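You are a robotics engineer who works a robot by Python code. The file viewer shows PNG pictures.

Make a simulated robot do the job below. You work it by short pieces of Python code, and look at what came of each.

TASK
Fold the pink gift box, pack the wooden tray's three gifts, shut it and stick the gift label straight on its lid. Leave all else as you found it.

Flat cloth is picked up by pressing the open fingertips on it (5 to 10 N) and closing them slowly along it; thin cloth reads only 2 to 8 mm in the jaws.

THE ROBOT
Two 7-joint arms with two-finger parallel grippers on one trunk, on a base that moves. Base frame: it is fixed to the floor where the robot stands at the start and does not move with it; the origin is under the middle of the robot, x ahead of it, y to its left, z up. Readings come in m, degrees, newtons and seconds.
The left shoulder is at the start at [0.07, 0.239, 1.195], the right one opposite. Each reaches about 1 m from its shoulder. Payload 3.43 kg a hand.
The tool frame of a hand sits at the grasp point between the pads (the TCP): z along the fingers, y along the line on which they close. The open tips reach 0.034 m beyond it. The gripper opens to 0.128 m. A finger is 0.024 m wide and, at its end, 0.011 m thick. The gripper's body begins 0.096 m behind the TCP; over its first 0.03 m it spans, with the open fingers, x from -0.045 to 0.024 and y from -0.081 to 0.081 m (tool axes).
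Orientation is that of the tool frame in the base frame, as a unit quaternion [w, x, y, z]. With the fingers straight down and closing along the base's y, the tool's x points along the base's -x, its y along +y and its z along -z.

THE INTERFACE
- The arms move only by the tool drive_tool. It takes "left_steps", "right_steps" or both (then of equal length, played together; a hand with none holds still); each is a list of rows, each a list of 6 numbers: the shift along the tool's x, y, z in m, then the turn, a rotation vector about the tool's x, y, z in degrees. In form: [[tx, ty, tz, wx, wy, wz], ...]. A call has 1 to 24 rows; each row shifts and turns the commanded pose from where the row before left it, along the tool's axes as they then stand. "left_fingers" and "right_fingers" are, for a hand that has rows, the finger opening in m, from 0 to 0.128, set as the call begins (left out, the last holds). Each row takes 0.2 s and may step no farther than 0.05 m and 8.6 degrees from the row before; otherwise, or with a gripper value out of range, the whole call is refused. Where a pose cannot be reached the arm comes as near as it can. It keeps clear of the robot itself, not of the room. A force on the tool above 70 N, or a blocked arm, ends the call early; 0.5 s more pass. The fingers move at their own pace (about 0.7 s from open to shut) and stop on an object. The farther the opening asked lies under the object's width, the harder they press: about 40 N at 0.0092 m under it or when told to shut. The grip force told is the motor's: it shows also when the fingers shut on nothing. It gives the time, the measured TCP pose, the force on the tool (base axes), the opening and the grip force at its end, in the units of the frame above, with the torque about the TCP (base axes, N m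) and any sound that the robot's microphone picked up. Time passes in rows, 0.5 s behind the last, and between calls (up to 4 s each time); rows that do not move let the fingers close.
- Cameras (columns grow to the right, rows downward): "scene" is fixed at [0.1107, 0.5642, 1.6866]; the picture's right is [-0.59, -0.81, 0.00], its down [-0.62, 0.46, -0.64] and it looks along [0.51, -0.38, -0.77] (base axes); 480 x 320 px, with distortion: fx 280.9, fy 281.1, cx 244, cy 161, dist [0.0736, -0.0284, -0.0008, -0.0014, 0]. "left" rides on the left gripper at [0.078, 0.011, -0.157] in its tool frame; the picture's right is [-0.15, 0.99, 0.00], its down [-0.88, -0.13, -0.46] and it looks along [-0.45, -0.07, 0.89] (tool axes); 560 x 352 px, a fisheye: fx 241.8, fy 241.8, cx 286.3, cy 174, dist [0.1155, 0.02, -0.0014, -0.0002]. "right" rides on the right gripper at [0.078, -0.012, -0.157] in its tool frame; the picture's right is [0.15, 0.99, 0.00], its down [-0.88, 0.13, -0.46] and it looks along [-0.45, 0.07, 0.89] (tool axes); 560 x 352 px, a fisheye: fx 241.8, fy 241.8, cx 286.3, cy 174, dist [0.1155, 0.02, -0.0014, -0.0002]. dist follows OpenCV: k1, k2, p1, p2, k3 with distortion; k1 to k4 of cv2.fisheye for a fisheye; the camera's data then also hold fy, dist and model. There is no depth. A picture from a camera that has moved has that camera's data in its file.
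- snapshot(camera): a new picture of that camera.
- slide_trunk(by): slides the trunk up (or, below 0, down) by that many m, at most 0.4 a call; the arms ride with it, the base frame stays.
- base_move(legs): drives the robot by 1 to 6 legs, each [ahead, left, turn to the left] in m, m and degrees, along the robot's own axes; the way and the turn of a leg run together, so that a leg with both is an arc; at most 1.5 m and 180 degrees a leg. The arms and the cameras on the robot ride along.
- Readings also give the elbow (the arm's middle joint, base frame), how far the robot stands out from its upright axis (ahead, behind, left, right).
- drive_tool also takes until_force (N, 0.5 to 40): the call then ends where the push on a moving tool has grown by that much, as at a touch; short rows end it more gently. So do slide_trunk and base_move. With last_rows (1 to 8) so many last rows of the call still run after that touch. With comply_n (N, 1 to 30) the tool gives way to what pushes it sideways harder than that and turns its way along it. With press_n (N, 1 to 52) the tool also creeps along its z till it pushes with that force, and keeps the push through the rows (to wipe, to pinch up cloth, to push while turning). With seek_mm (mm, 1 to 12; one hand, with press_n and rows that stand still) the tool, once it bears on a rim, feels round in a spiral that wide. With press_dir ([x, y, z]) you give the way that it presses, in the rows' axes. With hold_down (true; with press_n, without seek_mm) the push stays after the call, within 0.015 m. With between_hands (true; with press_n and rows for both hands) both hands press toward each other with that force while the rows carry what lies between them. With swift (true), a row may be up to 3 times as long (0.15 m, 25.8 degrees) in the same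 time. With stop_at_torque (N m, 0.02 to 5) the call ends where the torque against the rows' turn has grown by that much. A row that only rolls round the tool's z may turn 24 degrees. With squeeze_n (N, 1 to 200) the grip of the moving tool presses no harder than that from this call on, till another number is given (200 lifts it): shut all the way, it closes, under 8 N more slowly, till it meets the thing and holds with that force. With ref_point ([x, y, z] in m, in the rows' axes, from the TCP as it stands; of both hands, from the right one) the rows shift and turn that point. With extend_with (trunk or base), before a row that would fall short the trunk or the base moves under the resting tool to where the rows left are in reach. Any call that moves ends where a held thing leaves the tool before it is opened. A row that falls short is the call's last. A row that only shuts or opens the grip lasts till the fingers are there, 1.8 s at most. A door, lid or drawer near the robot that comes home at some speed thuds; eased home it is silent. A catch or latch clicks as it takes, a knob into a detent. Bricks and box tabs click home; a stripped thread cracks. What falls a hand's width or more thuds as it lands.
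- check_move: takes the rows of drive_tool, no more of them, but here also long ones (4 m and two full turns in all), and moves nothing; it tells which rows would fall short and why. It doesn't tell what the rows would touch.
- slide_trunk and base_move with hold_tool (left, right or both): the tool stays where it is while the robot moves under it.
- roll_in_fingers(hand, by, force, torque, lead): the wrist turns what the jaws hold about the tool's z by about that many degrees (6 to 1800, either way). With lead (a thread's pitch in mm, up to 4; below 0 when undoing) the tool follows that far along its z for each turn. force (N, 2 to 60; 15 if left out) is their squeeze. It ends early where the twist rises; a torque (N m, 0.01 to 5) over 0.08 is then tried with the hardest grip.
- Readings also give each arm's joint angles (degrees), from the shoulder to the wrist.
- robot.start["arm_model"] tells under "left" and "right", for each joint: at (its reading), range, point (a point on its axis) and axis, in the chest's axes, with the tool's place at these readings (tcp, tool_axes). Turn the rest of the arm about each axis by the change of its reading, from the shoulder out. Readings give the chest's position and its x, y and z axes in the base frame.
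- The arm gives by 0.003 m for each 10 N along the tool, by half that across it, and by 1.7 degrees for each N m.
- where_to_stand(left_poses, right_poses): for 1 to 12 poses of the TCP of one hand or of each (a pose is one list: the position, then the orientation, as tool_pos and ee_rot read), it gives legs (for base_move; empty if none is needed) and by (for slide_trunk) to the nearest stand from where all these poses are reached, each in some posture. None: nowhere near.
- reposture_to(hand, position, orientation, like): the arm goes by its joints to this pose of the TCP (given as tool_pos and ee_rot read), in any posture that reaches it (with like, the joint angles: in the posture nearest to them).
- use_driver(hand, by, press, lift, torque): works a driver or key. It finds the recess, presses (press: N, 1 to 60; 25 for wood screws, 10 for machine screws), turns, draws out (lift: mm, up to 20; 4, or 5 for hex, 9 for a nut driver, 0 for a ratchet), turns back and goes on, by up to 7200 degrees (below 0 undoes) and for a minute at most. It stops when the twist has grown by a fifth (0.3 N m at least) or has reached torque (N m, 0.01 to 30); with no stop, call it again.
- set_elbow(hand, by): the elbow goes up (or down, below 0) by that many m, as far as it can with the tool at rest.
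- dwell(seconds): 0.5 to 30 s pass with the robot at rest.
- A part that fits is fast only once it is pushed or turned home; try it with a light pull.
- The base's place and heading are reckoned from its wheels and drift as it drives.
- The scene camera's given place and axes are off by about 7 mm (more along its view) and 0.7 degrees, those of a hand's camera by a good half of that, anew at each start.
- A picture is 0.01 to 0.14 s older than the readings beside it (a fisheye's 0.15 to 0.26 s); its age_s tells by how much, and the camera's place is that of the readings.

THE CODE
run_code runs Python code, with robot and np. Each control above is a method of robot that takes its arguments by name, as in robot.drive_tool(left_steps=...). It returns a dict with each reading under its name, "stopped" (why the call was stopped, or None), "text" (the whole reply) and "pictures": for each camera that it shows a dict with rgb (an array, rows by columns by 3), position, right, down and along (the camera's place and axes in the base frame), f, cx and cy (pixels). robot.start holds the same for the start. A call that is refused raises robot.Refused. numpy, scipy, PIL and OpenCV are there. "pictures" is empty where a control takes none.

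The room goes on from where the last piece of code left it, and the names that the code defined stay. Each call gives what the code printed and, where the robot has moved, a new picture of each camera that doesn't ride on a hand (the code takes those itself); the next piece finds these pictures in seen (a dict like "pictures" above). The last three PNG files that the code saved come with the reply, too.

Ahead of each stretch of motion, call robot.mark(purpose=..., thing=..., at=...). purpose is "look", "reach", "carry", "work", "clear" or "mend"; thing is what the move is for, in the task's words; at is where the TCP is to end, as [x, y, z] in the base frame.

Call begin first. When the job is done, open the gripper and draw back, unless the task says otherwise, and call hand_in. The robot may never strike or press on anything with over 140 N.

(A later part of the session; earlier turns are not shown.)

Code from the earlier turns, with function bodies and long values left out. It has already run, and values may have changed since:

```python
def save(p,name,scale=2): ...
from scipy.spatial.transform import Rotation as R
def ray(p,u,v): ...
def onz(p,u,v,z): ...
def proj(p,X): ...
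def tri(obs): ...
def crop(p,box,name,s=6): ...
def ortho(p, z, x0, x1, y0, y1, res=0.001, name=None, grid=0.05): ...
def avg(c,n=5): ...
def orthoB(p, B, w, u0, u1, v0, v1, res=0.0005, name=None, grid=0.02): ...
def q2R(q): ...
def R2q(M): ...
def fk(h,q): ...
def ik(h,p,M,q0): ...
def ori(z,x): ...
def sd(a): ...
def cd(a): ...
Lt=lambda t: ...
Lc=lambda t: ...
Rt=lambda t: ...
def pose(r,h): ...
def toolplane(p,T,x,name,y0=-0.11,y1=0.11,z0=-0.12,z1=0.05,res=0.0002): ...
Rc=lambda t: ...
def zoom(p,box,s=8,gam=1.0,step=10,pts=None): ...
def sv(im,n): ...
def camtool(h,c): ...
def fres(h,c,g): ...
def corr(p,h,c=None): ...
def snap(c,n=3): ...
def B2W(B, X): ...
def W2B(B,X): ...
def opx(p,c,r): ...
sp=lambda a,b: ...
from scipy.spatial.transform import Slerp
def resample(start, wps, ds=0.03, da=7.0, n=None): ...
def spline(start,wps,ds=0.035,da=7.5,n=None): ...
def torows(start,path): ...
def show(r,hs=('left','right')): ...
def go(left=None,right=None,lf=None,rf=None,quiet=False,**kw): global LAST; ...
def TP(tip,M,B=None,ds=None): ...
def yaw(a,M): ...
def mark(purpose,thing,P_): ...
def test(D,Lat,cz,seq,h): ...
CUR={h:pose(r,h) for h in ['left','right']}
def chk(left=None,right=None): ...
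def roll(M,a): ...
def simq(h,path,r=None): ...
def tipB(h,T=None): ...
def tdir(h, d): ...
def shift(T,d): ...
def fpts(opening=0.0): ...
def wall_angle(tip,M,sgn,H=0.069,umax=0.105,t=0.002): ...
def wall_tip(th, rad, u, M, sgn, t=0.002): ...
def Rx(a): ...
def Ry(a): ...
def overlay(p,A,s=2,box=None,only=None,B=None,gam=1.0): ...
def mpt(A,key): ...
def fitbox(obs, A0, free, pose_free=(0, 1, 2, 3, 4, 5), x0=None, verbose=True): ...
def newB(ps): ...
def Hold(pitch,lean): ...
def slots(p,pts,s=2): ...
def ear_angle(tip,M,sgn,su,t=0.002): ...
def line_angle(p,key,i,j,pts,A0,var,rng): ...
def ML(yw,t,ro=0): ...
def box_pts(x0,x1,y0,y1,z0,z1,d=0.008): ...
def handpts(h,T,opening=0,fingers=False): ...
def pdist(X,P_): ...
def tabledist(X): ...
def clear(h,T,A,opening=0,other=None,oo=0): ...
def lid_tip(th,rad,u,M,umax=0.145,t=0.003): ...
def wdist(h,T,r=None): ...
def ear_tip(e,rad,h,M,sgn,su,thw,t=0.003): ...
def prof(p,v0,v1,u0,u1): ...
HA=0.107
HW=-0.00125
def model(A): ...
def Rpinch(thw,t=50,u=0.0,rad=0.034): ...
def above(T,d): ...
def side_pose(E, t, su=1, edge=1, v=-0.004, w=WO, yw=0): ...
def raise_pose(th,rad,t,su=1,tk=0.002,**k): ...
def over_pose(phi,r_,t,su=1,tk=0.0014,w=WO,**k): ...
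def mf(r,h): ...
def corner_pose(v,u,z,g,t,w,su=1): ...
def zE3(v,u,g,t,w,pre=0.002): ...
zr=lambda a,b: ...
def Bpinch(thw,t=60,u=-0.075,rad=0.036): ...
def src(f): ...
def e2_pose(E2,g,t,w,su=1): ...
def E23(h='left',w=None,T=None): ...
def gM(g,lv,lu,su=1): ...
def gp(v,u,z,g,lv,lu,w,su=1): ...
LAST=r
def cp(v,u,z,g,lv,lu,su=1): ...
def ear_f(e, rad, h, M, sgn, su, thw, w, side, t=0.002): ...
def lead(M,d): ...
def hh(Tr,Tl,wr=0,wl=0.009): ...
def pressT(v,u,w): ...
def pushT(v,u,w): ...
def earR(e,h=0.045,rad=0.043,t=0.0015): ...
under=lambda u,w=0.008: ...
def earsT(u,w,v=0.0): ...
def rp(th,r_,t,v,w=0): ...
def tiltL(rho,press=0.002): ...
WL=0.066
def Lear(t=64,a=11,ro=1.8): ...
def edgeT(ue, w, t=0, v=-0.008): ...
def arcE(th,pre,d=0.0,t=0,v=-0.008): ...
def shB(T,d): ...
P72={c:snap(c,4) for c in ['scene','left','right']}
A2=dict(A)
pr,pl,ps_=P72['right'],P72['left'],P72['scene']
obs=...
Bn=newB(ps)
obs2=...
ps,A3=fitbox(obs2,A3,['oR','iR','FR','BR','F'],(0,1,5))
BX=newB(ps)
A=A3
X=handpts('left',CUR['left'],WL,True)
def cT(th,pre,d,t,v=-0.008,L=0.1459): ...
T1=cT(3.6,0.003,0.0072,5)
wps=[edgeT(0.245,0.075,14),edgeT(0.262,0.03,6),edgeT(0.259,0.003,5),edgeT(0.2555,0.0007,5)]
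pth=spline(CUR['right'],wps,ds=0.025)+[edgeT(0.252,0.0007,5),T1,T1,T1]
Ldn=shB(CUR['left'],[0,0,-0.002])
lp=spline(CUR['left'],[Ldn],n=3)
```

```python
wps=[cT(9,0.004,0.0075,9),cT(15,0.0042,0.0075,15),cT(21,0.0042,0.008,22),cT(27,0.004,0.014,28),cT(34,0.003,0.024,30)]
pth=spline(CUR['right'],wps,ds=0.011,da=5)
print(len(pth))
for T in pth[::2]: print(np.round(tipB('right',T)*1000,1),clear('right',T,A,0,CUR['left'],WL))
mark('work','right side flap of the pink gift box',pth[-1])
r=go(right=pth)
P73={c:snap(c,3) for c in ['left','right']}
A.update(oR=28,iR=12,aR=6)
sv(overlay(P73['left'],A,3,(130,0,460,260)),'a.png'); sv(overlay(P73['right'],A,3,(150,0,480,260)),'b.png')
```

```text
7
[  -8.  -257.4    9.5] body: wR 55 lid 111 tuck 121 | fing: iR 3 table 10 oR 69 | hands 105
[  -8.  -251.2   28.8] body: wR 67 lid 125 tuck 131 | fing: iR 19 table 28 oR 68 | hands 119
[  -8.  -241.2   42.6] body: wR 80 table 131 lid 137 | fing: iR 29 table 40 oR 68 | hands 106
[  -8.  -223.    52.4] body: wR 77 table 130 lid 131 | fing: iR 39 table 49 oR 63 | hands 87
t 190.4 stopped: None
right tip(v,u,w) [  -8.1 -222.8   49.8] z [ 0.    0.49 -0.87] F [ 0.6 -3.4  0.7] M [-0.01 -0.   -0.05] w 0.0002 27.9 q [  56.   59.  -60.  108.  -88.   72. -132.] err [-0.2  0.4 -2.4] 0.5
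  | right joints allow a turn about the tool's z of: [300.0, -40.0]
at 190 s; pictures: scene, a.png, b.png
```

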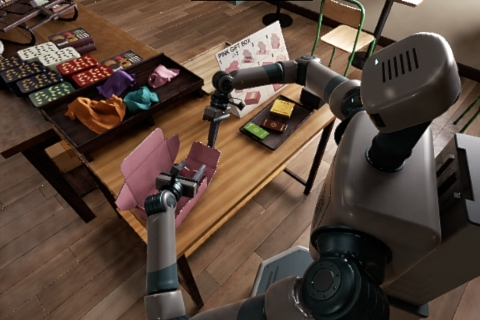

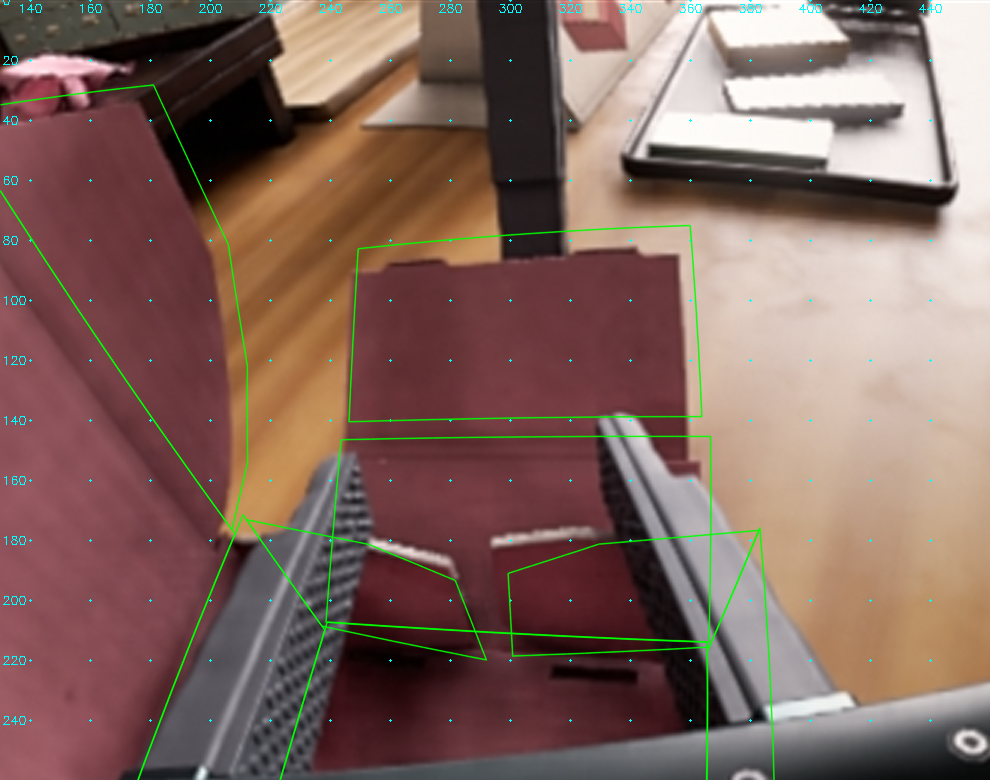

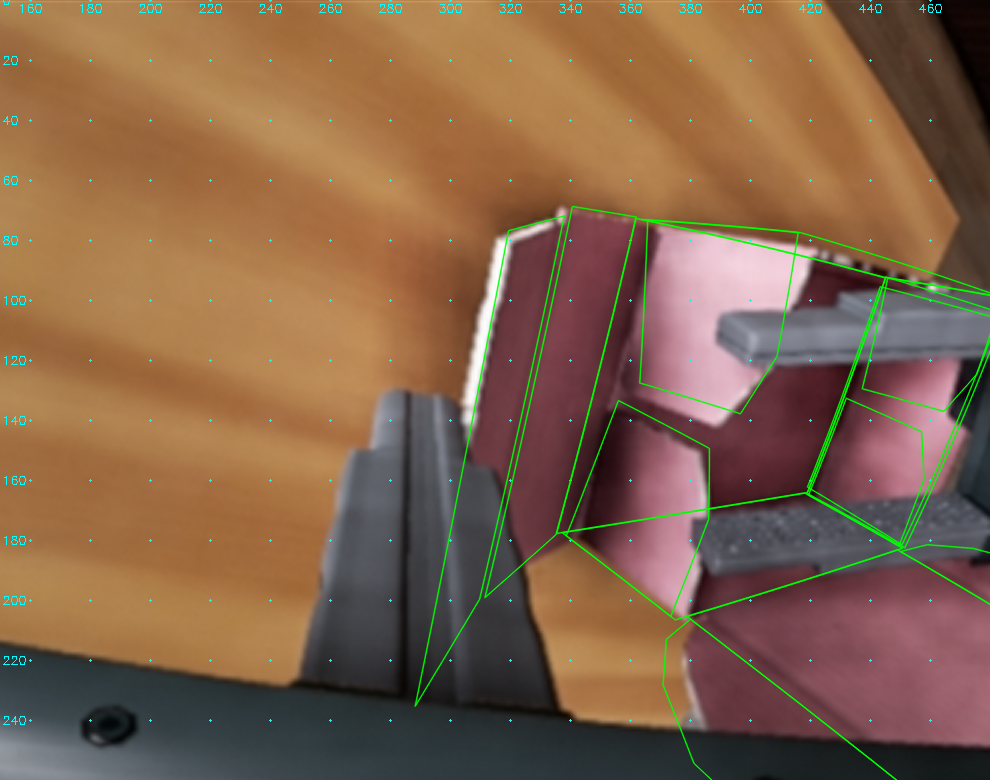

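```python
P73['scene']=snap('scene',4)
sv(zoom(P73['left'],(190,60,400,250),5,0.7),'a.png'); sv(zoom(P73['right'],(280,50,480,250),5,0.7),'b.png'); sv(overlay(P73['scene'],A,8,(110,115,240,245)),'c.png')
r=robot.dwell(seconds=0.5) if False else None
print(LAST['text'])
```

```text
time: 190.4
left_tool_pos: [0.7213, 0.3522, 0.888]
left_ee_rot: [0.211, 0.758, -0.371, 0.493]
left_wrist_force: [1.2, -0.7, 13.4]
left_moment: [-0.09, -0.15, -0.02]
left_gripper_width: 0.0656
left_gripper_force: 0.1
left_joint angles: [44.1, 22.1, -57.5, 101.5, 77.0, -46.1, 147.7]
left_elbow: [0.2708, 0.6426, 0.9131]
right_tool_pos: [0.7934, 0.2174, 0.8824]
right_ee_rot: [-0.058, -0.222, 0.941, 0.249]
right_wrist_force: [2.1, -2.8, 0.7]
right_moment: [-0.01, -0.01, -0.05]
right_gripper_width: 0.0002
right_gripper_force: 27.9
right_joint angles: [55.5, 58.6, -59.7, 107.7, -87.5, 72.2, -131.6]
right_elbow: [0.7369, -0.2083, 1.0708]
right joints allow a turn about the tool's z of: [300.0, -40.0]
trunk travel left (down, up): [-0.677, 0.263]
robot x, y, heading: [0.1727, 0.1276, 33.5]
stands out: [0.631, 0.299, 0.453, 0.676]
chest position: [0.179, 0.1285, 1.1969]
chest axes: [[0.8346, 0.5509, -0.0026], [-0.5509, 0.8346, 0.0014], [0.0029, 0.0003, 1.0]]
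at 190 s; pictures: a.png, b.png, c.png
```

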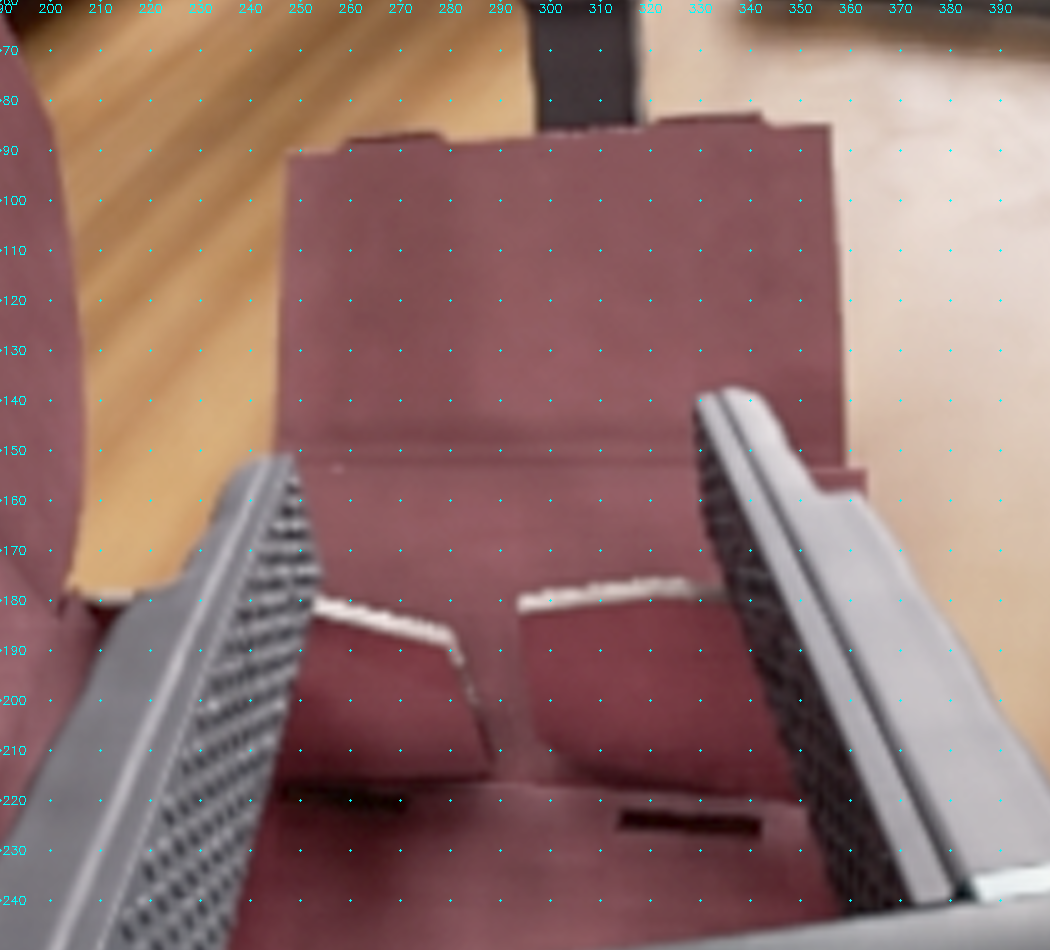

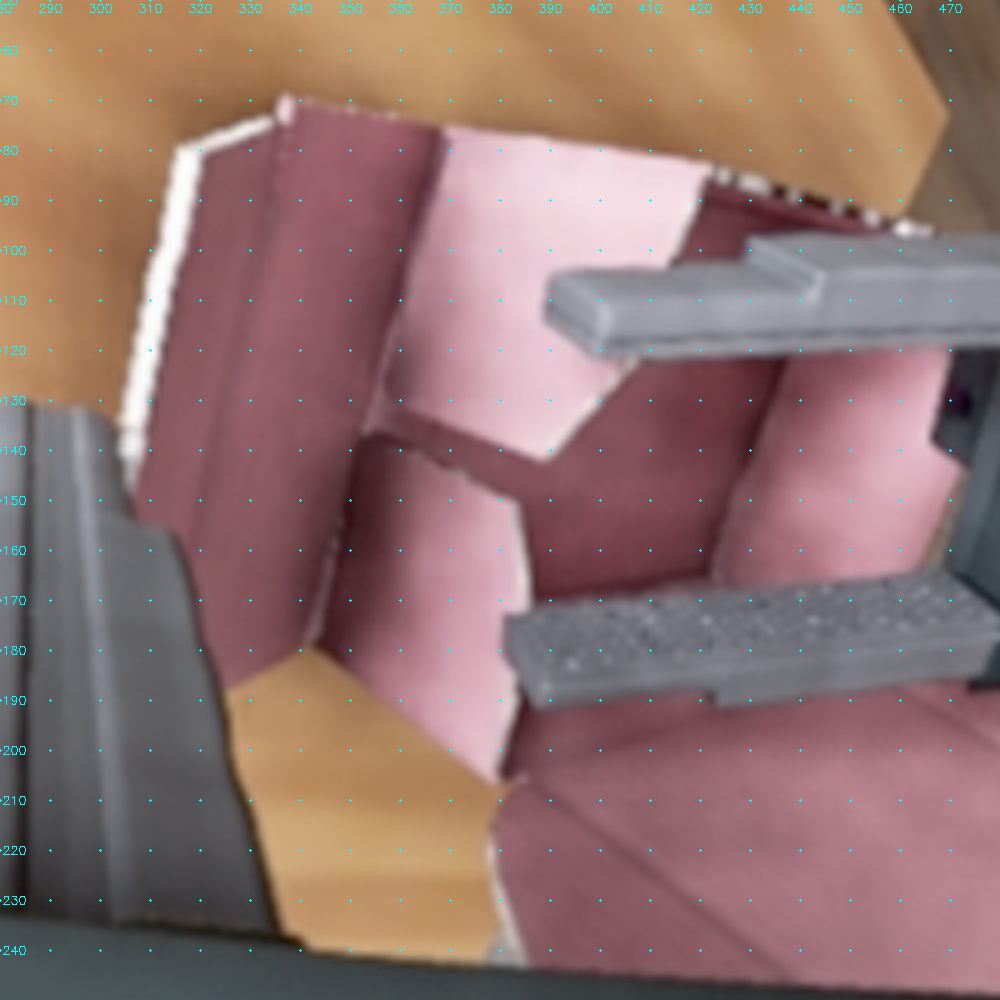

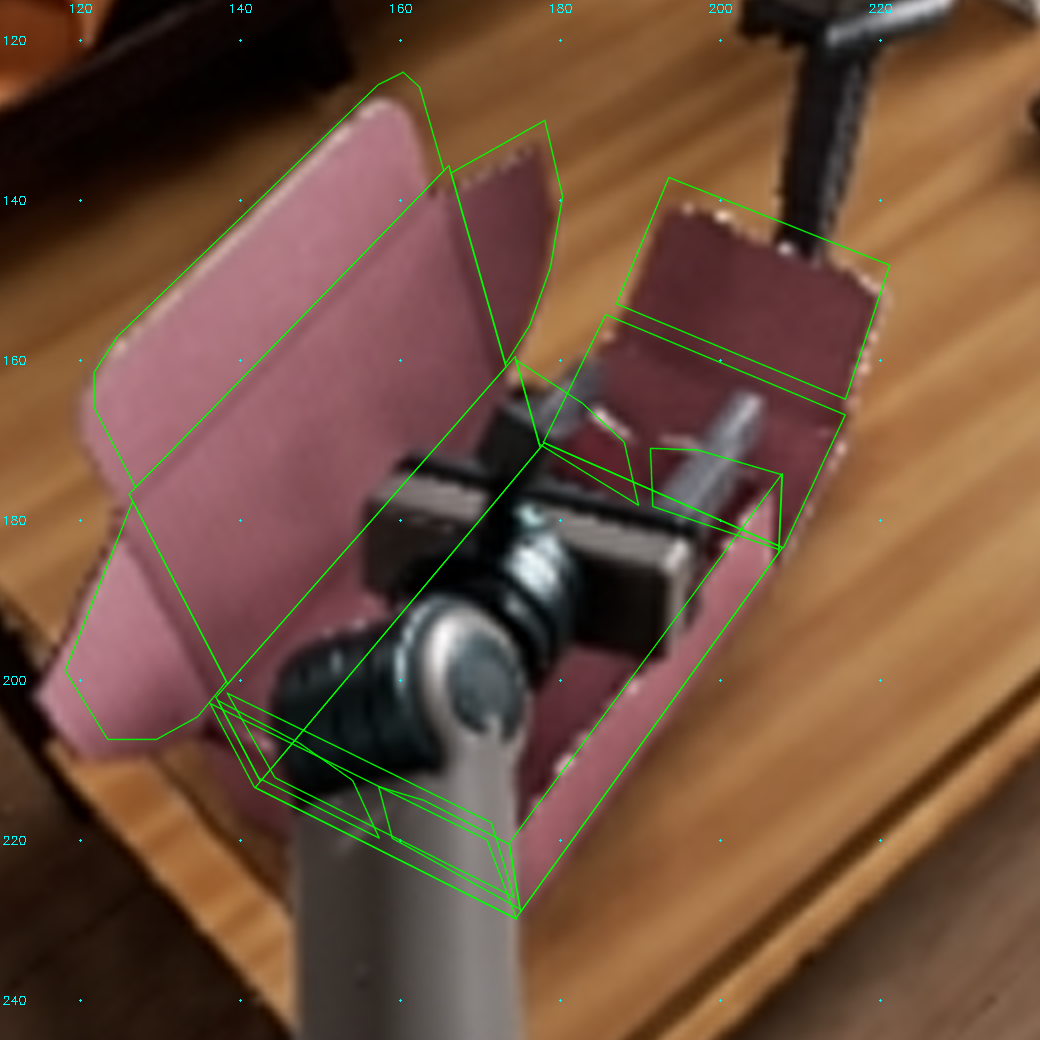

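```python
pr,pl,ps_=P73['right'],P73['left'],P73['scene']
obs=[(pl,('iR',3),356,85),(pl,('iR',2),247.5,91),(pl,('oR',3),363,154),(pl,(-0.0505,-0.1005,0),342,225.3),(pl,(-0.0225,-0.1005,0),314,224),(pl,(0.0225,-0.1005,0),271.5,220.5),
(pl,('FR',2),294,180.5),(pl,('BR',2),280,187.5),(pl,('BR',1),289,214.5),(pl,('FR',1),298,209),(pl,('B',3),205,180),
(pr,('iR',3),317,80),(pr,('oR',3),337,70),(pr,('FR',2),389.5,142),(pr,('FR',1),356.5,129),(pr,('FR',4),422,84),(pr,('BR',2),383,150),(pr,('BR',4),380.5,206),(pr,('oR',1),341.5,178.5),(pr,('oR',0),368,75.5),
(ps_,('iR',3),220.7,151.7),(ps_,('iR',2),194,140.5),(ps_,('wR',4),177.5,133)]
A.update(FR=82,BR=90)
ps,A3=fitbox(obs,A,['oR','iR','FR','BR','F','B'],(0,1,5))
Bn=newB(ps)
sv(overlay(pl,A3,5,(190,60,400,250),B=Bn,gam=0.7),'a.png'); sv(overlay(pr,A3,5,(280,50,480,250),B=Bn,gam=0.7),'b.png'); sv(overlay(ps_,A3,8,(110,115,240,245),B=Bn),'c.png')
```

```text
pose [ 4.   8.8  0.   0.   0.  -0.2] {'oR': 19.6, 'iR': 21.8, 'FR': 82.3, 'BR': 84.8, 'F': 84.0, 'B': 90.7} res [ 1.   0.   0.3  0.7  0.1  0.8  1.3  1.1  0.8  0.8  0.2  1.3  1.3  0.5
  0.4  0.4  1.   0.3  0.2  0.5  0.2 -0.9 -0.1  0.4  0.1  1.6 -0.5 -0.1
 -0.6  1.4 -2.6 -0.5 -1.4  1.2 -3.1 -0.3 -2.2  1.1 -1.6  0.9 -0.9 -1.4
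 -1.6 -1.3 -1.  -1.6]
at 190 s; pictures: a.png, b.png, c.png
```

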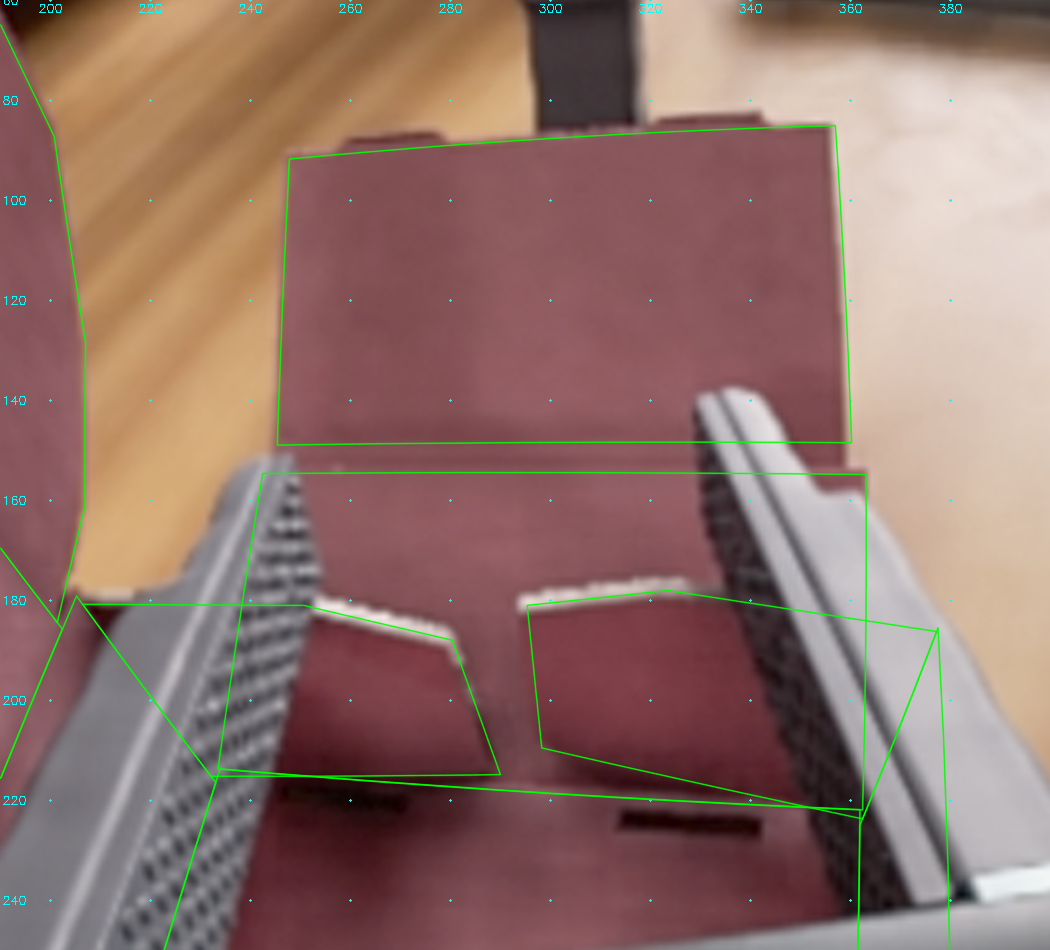

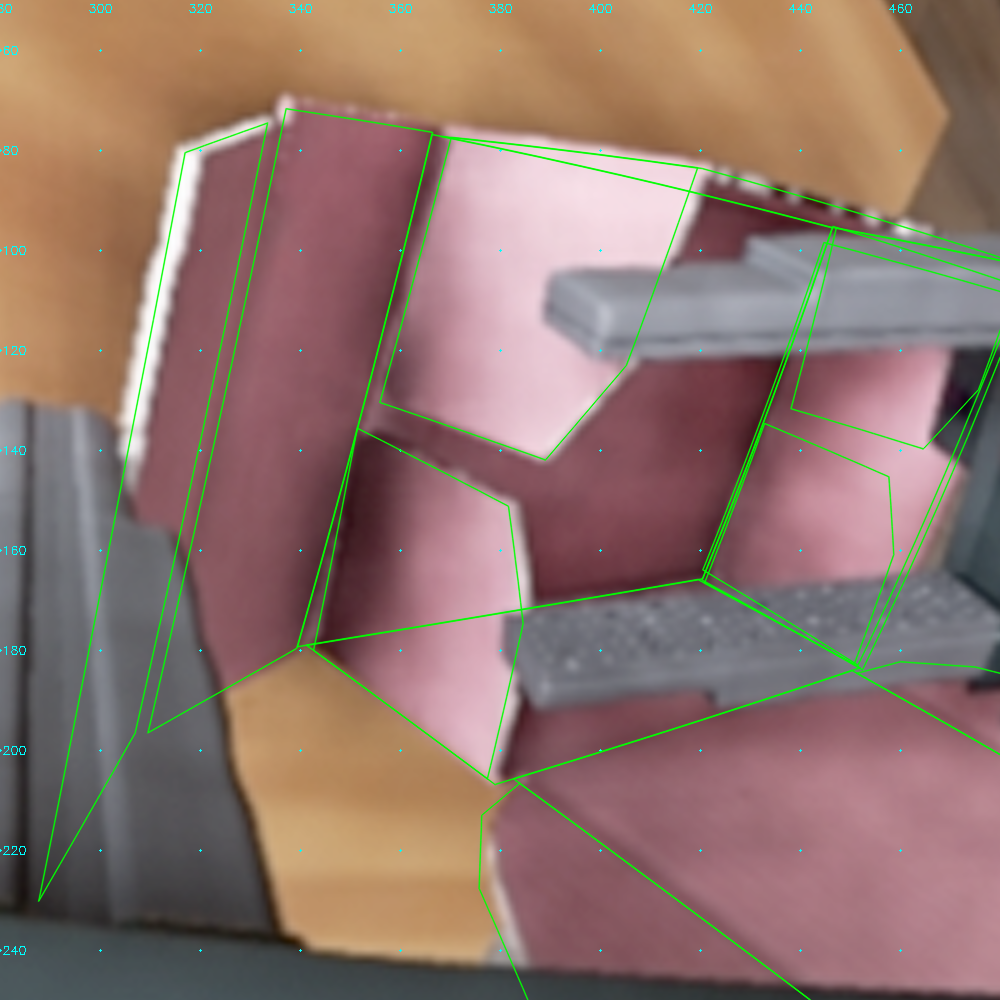

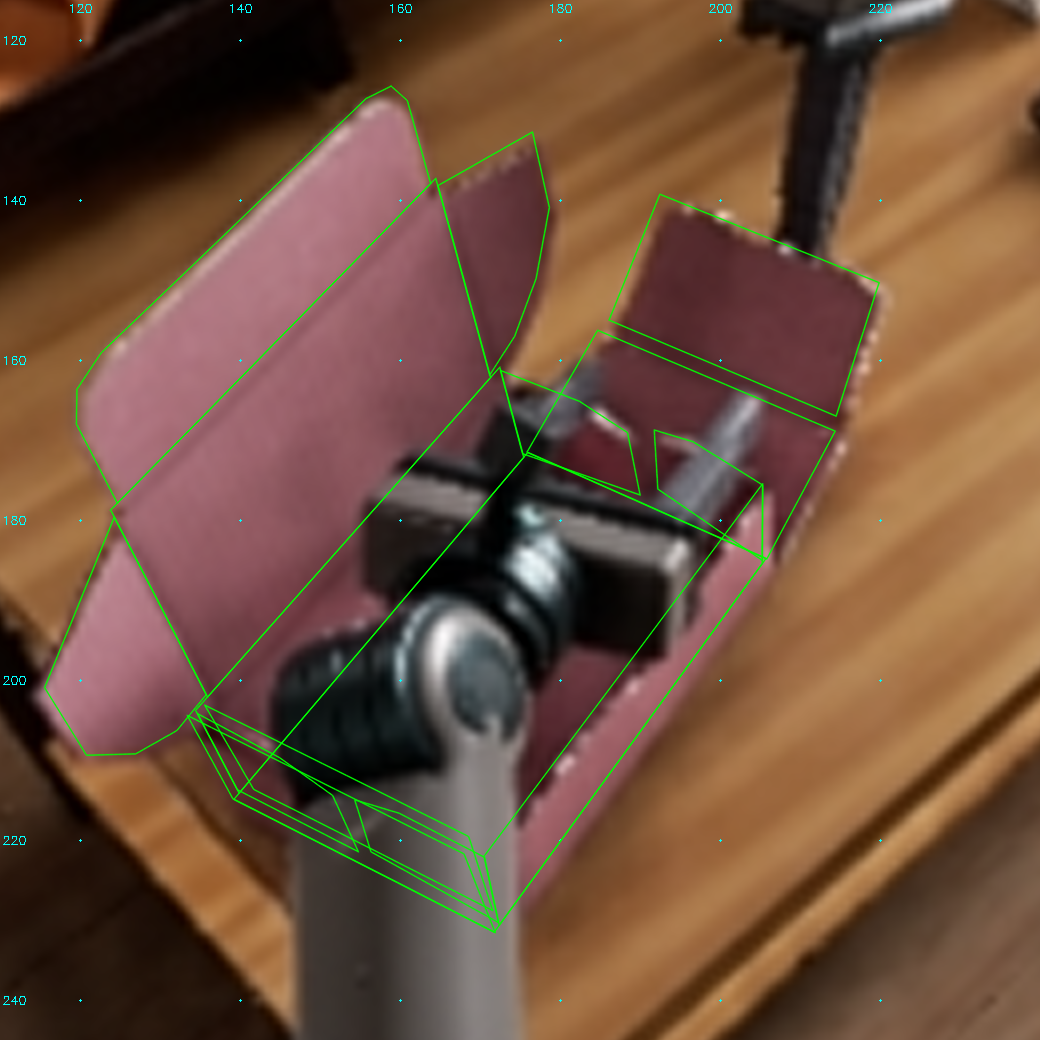

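```python
BX=Bn; A=A3; A['aR']=A['iR']/2
print(np.round(model(A)['iR']*1000,1)); print(np.round(tipB('right')*1000,1), np.round(tipB('left')*1000,1))
# present commanded contact on finger's back face
tb=tipB('right'); e=np.array([-tb[1],tb[2]])+0.011*np.array([-cd(30),sd(30)])
Ec=e-0.0185*np.array([-sd(30),-cd(30)]); print(e,Ec)
def fT(E,d,t,v): 
    e=np.array(E)+d*np.array([-sd(t),-cd(t)]); return edgeT(e[0],e[1],t,v)
v0=tb[0]
pth=spline(CUR['right'],[fT(Ec+[0.001,0],0.022,46,v0)],n=5)
L1=shB(CUR['left'],[0,0.001,-0.0015]); L2=shB(L1,[0,0.012,0])
lp=[L1]+spline(L1,[L2],n=4)
chk(left=lp,right=pth); print(simq('right',pth))
print(clear('right',pth[-1],A,0,L2,WL))
```

```text
[[ -66.  -179.4   26. ]
 [  66.  -179.4   26. ]
 [  63.  -230.8   71.3]
 [ -63.  -230.8   71.3]]
[ -11.3 -231.8   52.4] [ -10.6 -126.    64.5]
[0.22230864 0.05787406] [0.23155864 0.07389553]
every row is in reach
2 [  50.   60.  -56.  104.  -79.   66. -141.] 0.0 elb [-0.27 -0.61  0.25]
4 [  46.   60.  -54.  102.  -73.   62. -148.] 0.0 elb [-0.28 -0.62  0.25]
None
body: table 90 iR 111 wR 114 | fing: iR 0 table 45 oR 56 | hands 94
at 190 s; pictures: scene
```

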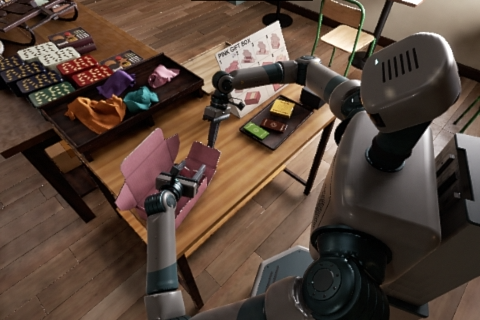

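```python
mark('work','right ears and side flap of the pink gift box',pth[-1])
r=go(left=lp,right=pth)
P74={c:snap(c,3) for c in ['left','right','scene']}
A.update(FR=102,BR=102)
sv(overlay(P74['left'],A,5,(190,60,400,250),gam=0.7),'a.png'); sv(overlay(P74['right'],A,5,(280,50,480,250),gam=0.7),'b.png')
```

```text
t 192.7 stopped: None
left tip(v,u,w) [  -8.1 -115.7   69.4] z [ 0.22 -0.88 -0.42] F [ 1.3 -2.5 15.8] M [-0.23  0.08  0.  ] w 0.0656 0.1 q [ 44.  23. -57. 102.  79. -46. 146.] err [ 2.4 -2.5  6. ] 1.0
right tip(v,u,w) [ -10.8 -223.9   50.6] z [ 0.    0.71 -0.7 ] F [ 1.  -0.2 -0.5] M [-0.    0.01 -0.02] w 0.0002 28.8 q [  46.   61.  -54.  103.  -73.   62. -147.] err [0.4 0.6 0.1] 0.5
  | left joints allow a turn about the tool's z of: [320.0, -30.0]
  | right joints allow a turn about the tool's z of: [330.0, -20.0]
at 193 s; pictures: scene, a.png, b.png
```

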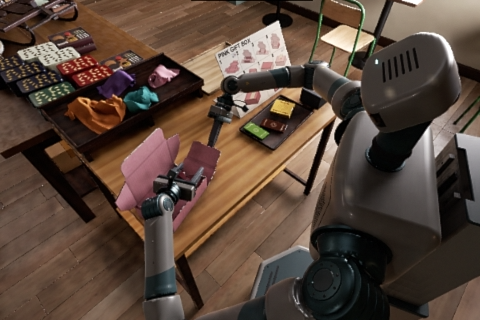

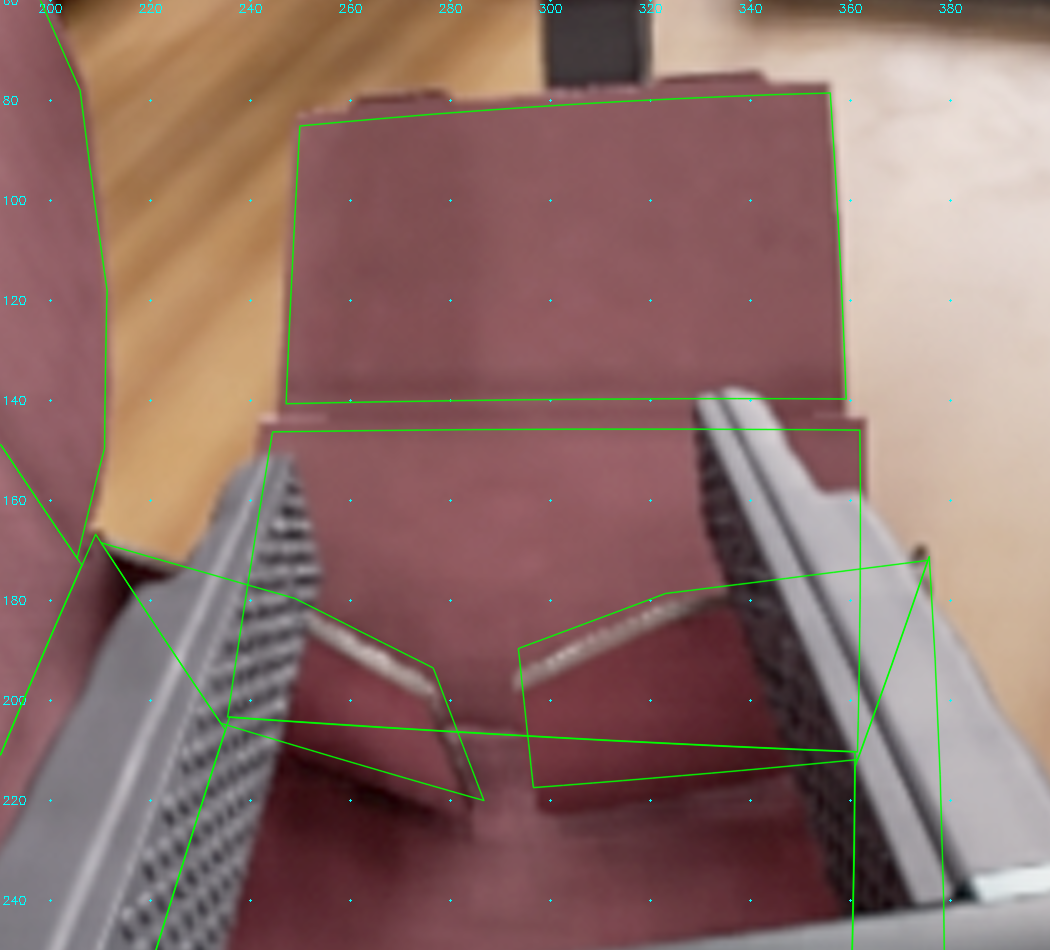

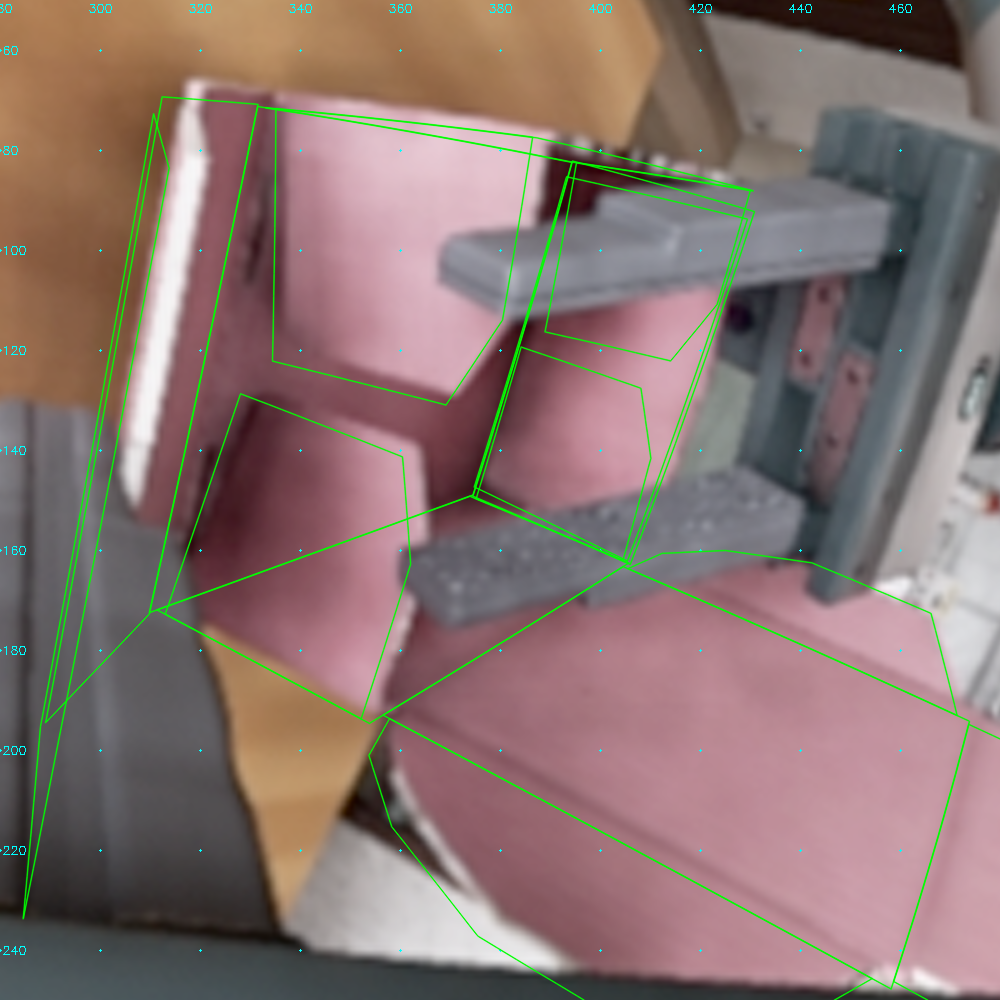

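```python
wps=[rp(30,0.114,52,-0.011),rp(36,0.106,52,-0.011),rp(46,0.100,48,-0.016),rp(58,0.096,42,-0.026),rp(66,0.095,37,-0.032),rp(72,0.095,34,-0.034)]
pth=spline(CUR['right'],wps,ds=0.014,da=6)
print(len(pth)); simq('right',pth)
for T in pth[::2]+pth[-1:]: print(np.round(tipB('right',T)*1000,1),clear('right',T,A,0,CUR['left'],WL))
chk(right=pth)
mark('work','right side flap of the pink gift box',pth[-1])
r=go(right=pth)
P75={c:snap(c,3) for c in ['left','right','scene']}
A.update(oR=69,iR=12,aR=6,FR=107,BR=107)
sv(overlay(P75['left'],A,3,(130,0,460,260),gam=0.7),'a.png'); sv(overlay(P75['right'],A,3,(180,0,510,260),gam=0.7),'b.png'); sv(overlay(P75['scene'],A,8,(110,115,240,245)),'c.png')
```

```text
8
2 [  45.   58.  -53.  103.  -72.   60. -147.] 0.0 elb [-0.28 -0.61  0.23]
5 [  52.   56.  -57.  110.  -83.   64. -131.] 0.0 elb [-0.25 -0.59  0.25]
7 [  58.   52.  -60.  113.  -90.   71. -121.] 0.0 elb [-0.22 -0.57  0.26]
[ -11.  -214.1   45.6] body: table 71 iR 100 wR 116 | fing: iR 1 table 40 oR 46 | hands 85
[ -13.1 -192.2   56.3] body: table 86 iR 90 wR 94 | fing: iR 2 oR 36 table 50 | hands 62
[ -21.9 -174.3   68. ] body: wR 78 iR 88 table 112 | fing: iR 21 oR 38 table 63 | hands 41
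[ -31.7 -156.7   77.9] body: wR 73 iR 90 tuck 98 | fing: iR 43 oR 49 FR 52 | hands 25
[ -34.  -146.9   82.5] body: wR 71 tuck 85 lid 87 | fing: FR 45 F 50 iR 53 | hands 21
every row is in reach
t 194.8 stopped: None
right tip(v,u,w) [ -33.8 -146.3   82.9] z [ 0.    0.56 -0.83] F [ 0.1  0.6 -1.4] M [-0.03  0.04 -0.03] w 0.0002 28.1 q [  59.   53.  -62.  114.  -90.   69. -119.] err [0.  0.6 0.4] 0.3
  | right joints allow a turn about the tool's z of: [290.0, -50.0]
at 195 s; pictures: scene, a.png, b.png, c.png
```

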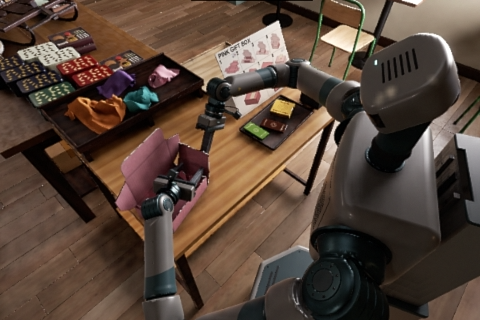

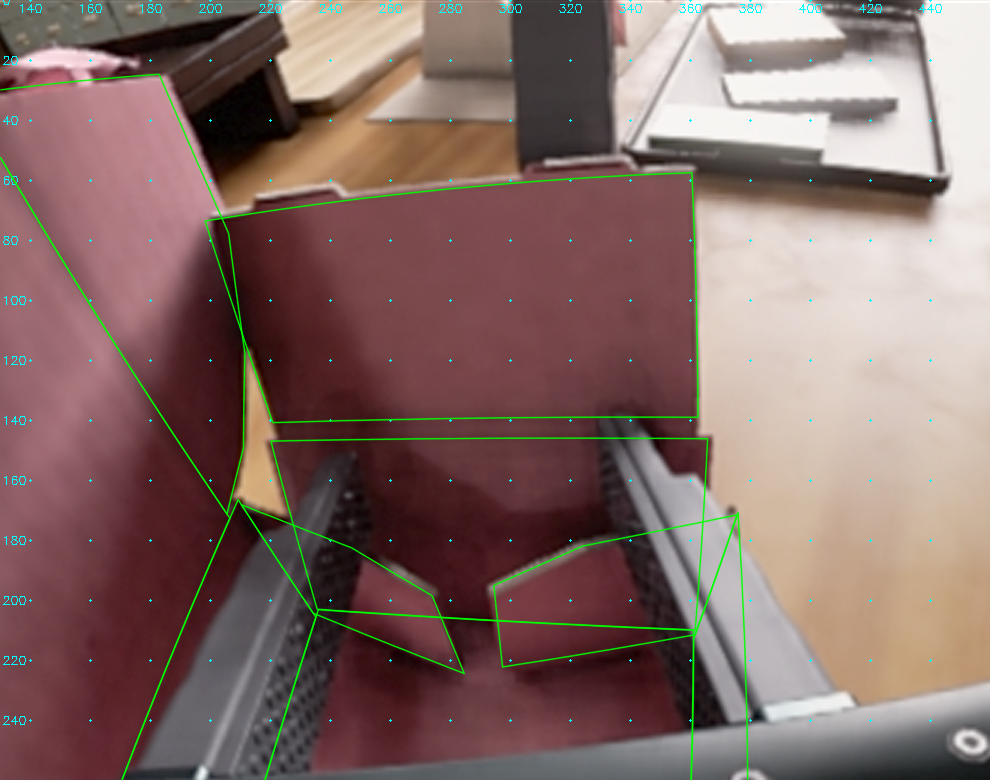

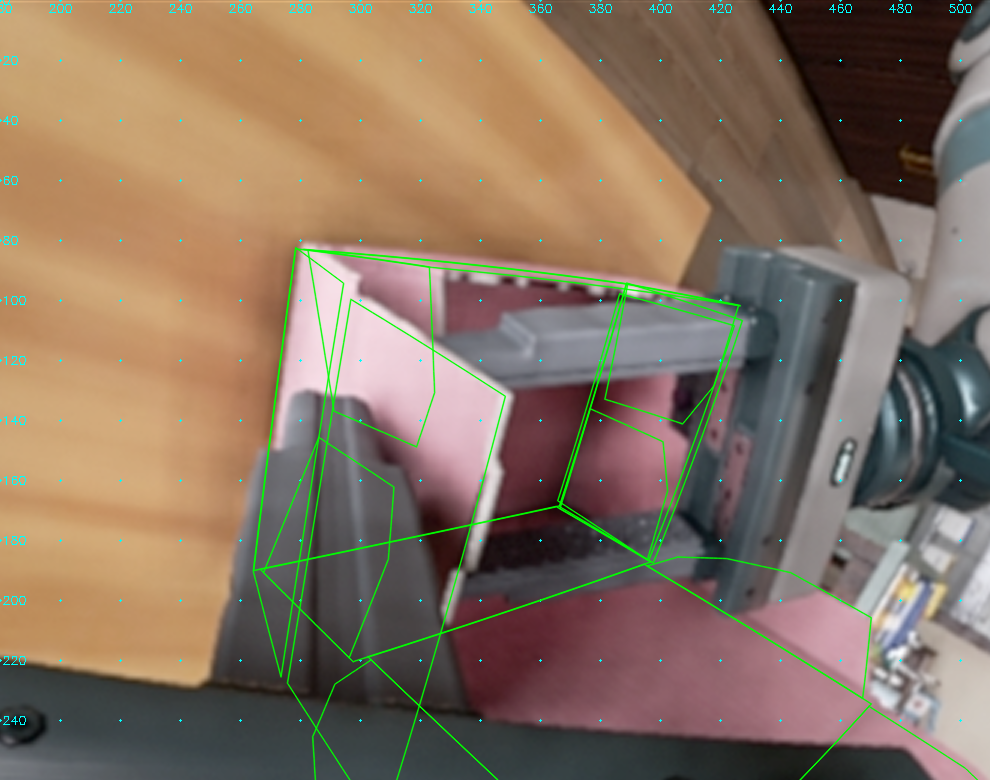

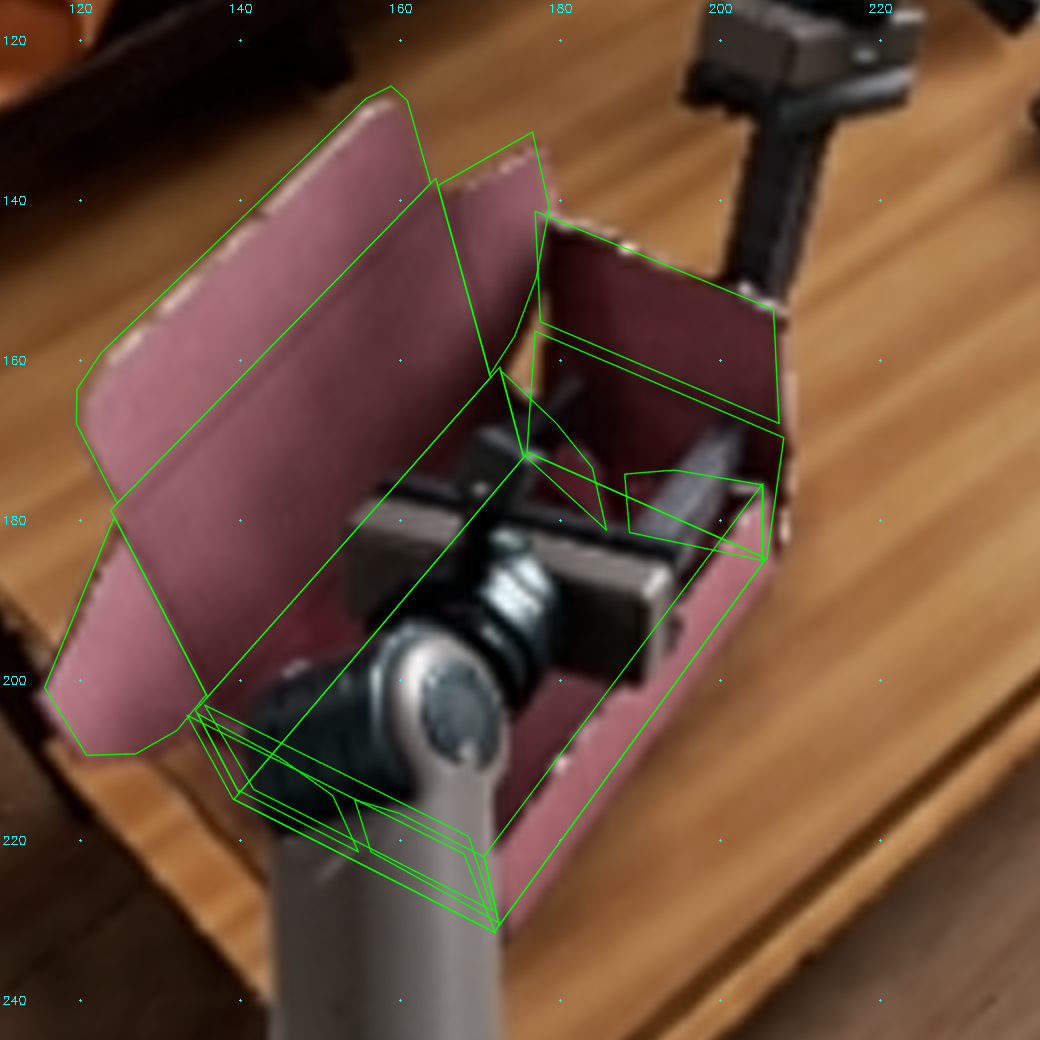

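```python
LP=TP(np.array([-0.0685,-0.012,0.042]),Lc(52))
ease=spline(CUR['right'],[rp(62,0.095,38,-0.034),rp(52,0.096,42,-0.034)],n=3)
Mh=Slerp([0,1],R.from_matrix([Lear(),Lc(52)]))
wl=[TP(np.array([-0.010,-0.110,0.080]),Lear()),TP(np.array([-0.022,-0.085,0.092]),Mh(0.25).as_matrix()),TP(np.array([-0.052,-0.045,0.092]),Mh(0.7).as_matrix()),TP(np.array([-0.0685,-0.018,0.072]),Lc(52)),LP]
lp=[CUR['left']]*2+spline(CUR['left'],wl,ds=0.028)
A_=dict(A); A_.update(oR=50,iR=8,FR=85,BR=88)
print(len(lp))
for T in lp[2:]: print(np.round(tipB('left',T)*1000,1),clear('left',T,A_,WL,ease[-1],0))
chk(left=lp,right=ease); simq('left',lp)
A_.update(oR=90,F=90,FR=90,BR=90)
for phi,r_,t in [(0,0.028,30),(30,0.028,28),(60,0.028,25),(90,0.028,22),(115,0.030,18),(135,0.040,12),(150,0.052,5)]:
    T,E2,E3=over_pose(phi,r_,t,su=-1,w=0.038,v=-0.034); A_.update(iR=phi,aR=phi/2)
    print(phi,np.round(E2*1000,1),np.round(E3*1000,1),np.round(tipB('right',T)*1000,1),clear('right',T,A_,0.038,LP,0.002),'|| L',clear('left',LP,A_,0.002))
```

```text
8
[ -11.4 -104.7   85.2] body: lid 25 F 34 tuck 36 | fing: FR 5 BR 17 F 21 | hands 54
[-25.3 -79.9  92.3] body: lid 33 tuck 37 wL 40 | fing: F 14 FR 28 BR 42 | hands 83
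[-43.  -57.1  92.5] body: lid 44 wL 45 tuck 46 | fing: F 14 FR 50 lid 63 | hands 109
[-59.2 -34.3  88.2] body: wL 50 lid 55 tuck 56 | fing: F 19 FR 70 lid 77 | hands 129
[-68.6 -16.9  69.1] body: oL 44 iL 46 FL 47 | fing: F 25 iL 59 base 60 | hands 143
[-68.5 -12.   42. ] body: oL 20 FL 23 F 24 | fing: F 25 base 33 iL 35 | hands 149
every row is in reach
2 [ 47.  24. -57. 100.  84. -51. 142.] 0.0 elb [-0.28  0.38  0.13]
5 [ 50.  32. -57. 106.  91. -61. 141.] 0.0 elb [-0.29  0.43  0.17]
7 [ 48.  33. -58. 104.  92. -62. 135.] 0.0 elb [-0.3   0.44  0.16]
0 [117.9 104.2] [150.8  85.2] [ -34.  -134.4   94.8] body: tuck 68 wR 72 lid 79 | fing: iR 1 oR 36 FR 41 | hands 106 || L body: oL 20 F 24 FL 24 | fing: F 0 base 33 iL 35 | 
30 [ 97.4 103.9] [131.  86.] [ -34.  -114.2   95. ] body: tuck 56 wR 66 lid 69 | fing: iR 1 oR 29 FR 34 | hands 89 || L body: oL 20 F 24 FL 24 | fing: F 0 base 33 iL 35 | 
60 [80.4 91.4] [114.9  75.3] [-34.  -97.7  83.3] body: tuck 54 wR 58 lid 59 | fing: iR 1 oR 9 FR 15 | hands 68 || L body: oL 20 F 24 FL 24 | fing: F 0 base 33 iL 35 | 
90 [74.1 75.6] [109.3  61.4] [-34.  -91.7  68.5] body: tuck 54 lid 55 wR 55 | fing: iR 1 oR 2 FR 5 | hands 53 || L body: oL 20 F 24 FL 24 | fing: F 0 iR 26 base 33 | 
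115 [73.3 61.6] [109.5  49.9] [-34.  -91.4  55.7] body: tuck 54 lid 54 wR 54 | fing: iR 1 oR 2 FR 5 | hands 46 || L body: oL 20 F 24 FL 24 | fing: F 0 iR 20 base 33 | 
135 [71.3 44.6] [108.4  36.7] [-34.  -89.8  40.7] body: tuck 54 lid 54 wR 54 | fing: iR 1 oR 1 FR 4 | hands 42 || L body: oL 20 F 24 FL 24 | fing: F 0 base 33 iL 35 | 
150 [73.  26.7] [110.9  23.4] [-34.  -92.   25.1] body: tuck 54 lid 54 wR 54 | fing: iR 1 oR 3 FR 7 | hands 45 || L body: oL 20 F 24 FL 24 | fing: F 0 base 33 iL 35 |
at 195 s; pictures: scene
```

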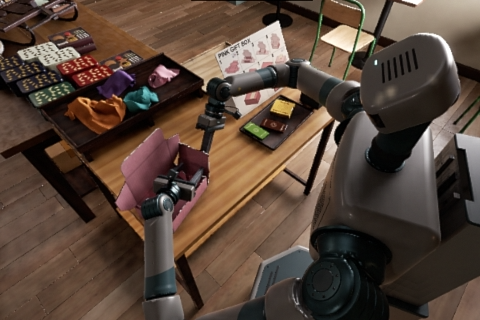

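```python
lp=[CUR['left']]+lp
mark('reach','front wall of the pink gift box',LP)
r=go(left=lp,right=ease)
P76={c:snap(c,3) for c in ['left','right','scene']}
A.update(oR=49,iR=8,aR=4,FR=85,BR=88)
sv(overlay(P76['left'],A,3,(130,0,460,280),gam=0.7),'a.png'); sv(overlay(P76['right'],A,3,(180,0,510,260),gam=0.7),'b.png'); sv(overlay(P76['scene'],A,8,(110,115,240,245)),'c.png')
```

```text
t 197.7 stopped: None
left tip(v,u,w) [-66.8 -12.1  39.8] z [ 0.   -0.79 -0.62] F [0.6 0.8 0.8] M [0.02 0.02 0.  ] w 0.0657 0.0 q [ 48.  34. -59. 105.  92. -62. 136.] err [ 1.6 -0.1 -2.1] 0.6
right tip(v,u,w) [ -33.7 -173.9   65.8] z [ 0.    0.67 -0.75] F [ 0.8 -0.5 -0.7] M [ 0.    0.   -0.04] w 0.0002 28.0 q [  52.   59.  -58.  112.  -82.   62. -132.] err [ 0.2  1.6 -0.2] 0.4
  | left joints allow a turn about the tool's z of: [300.0, -30.0]
  | right joints allow a turn about the tool's z of: [310.0, -40.0]
at 198 s; pictures: scene, a.png, b.png, c.png
```

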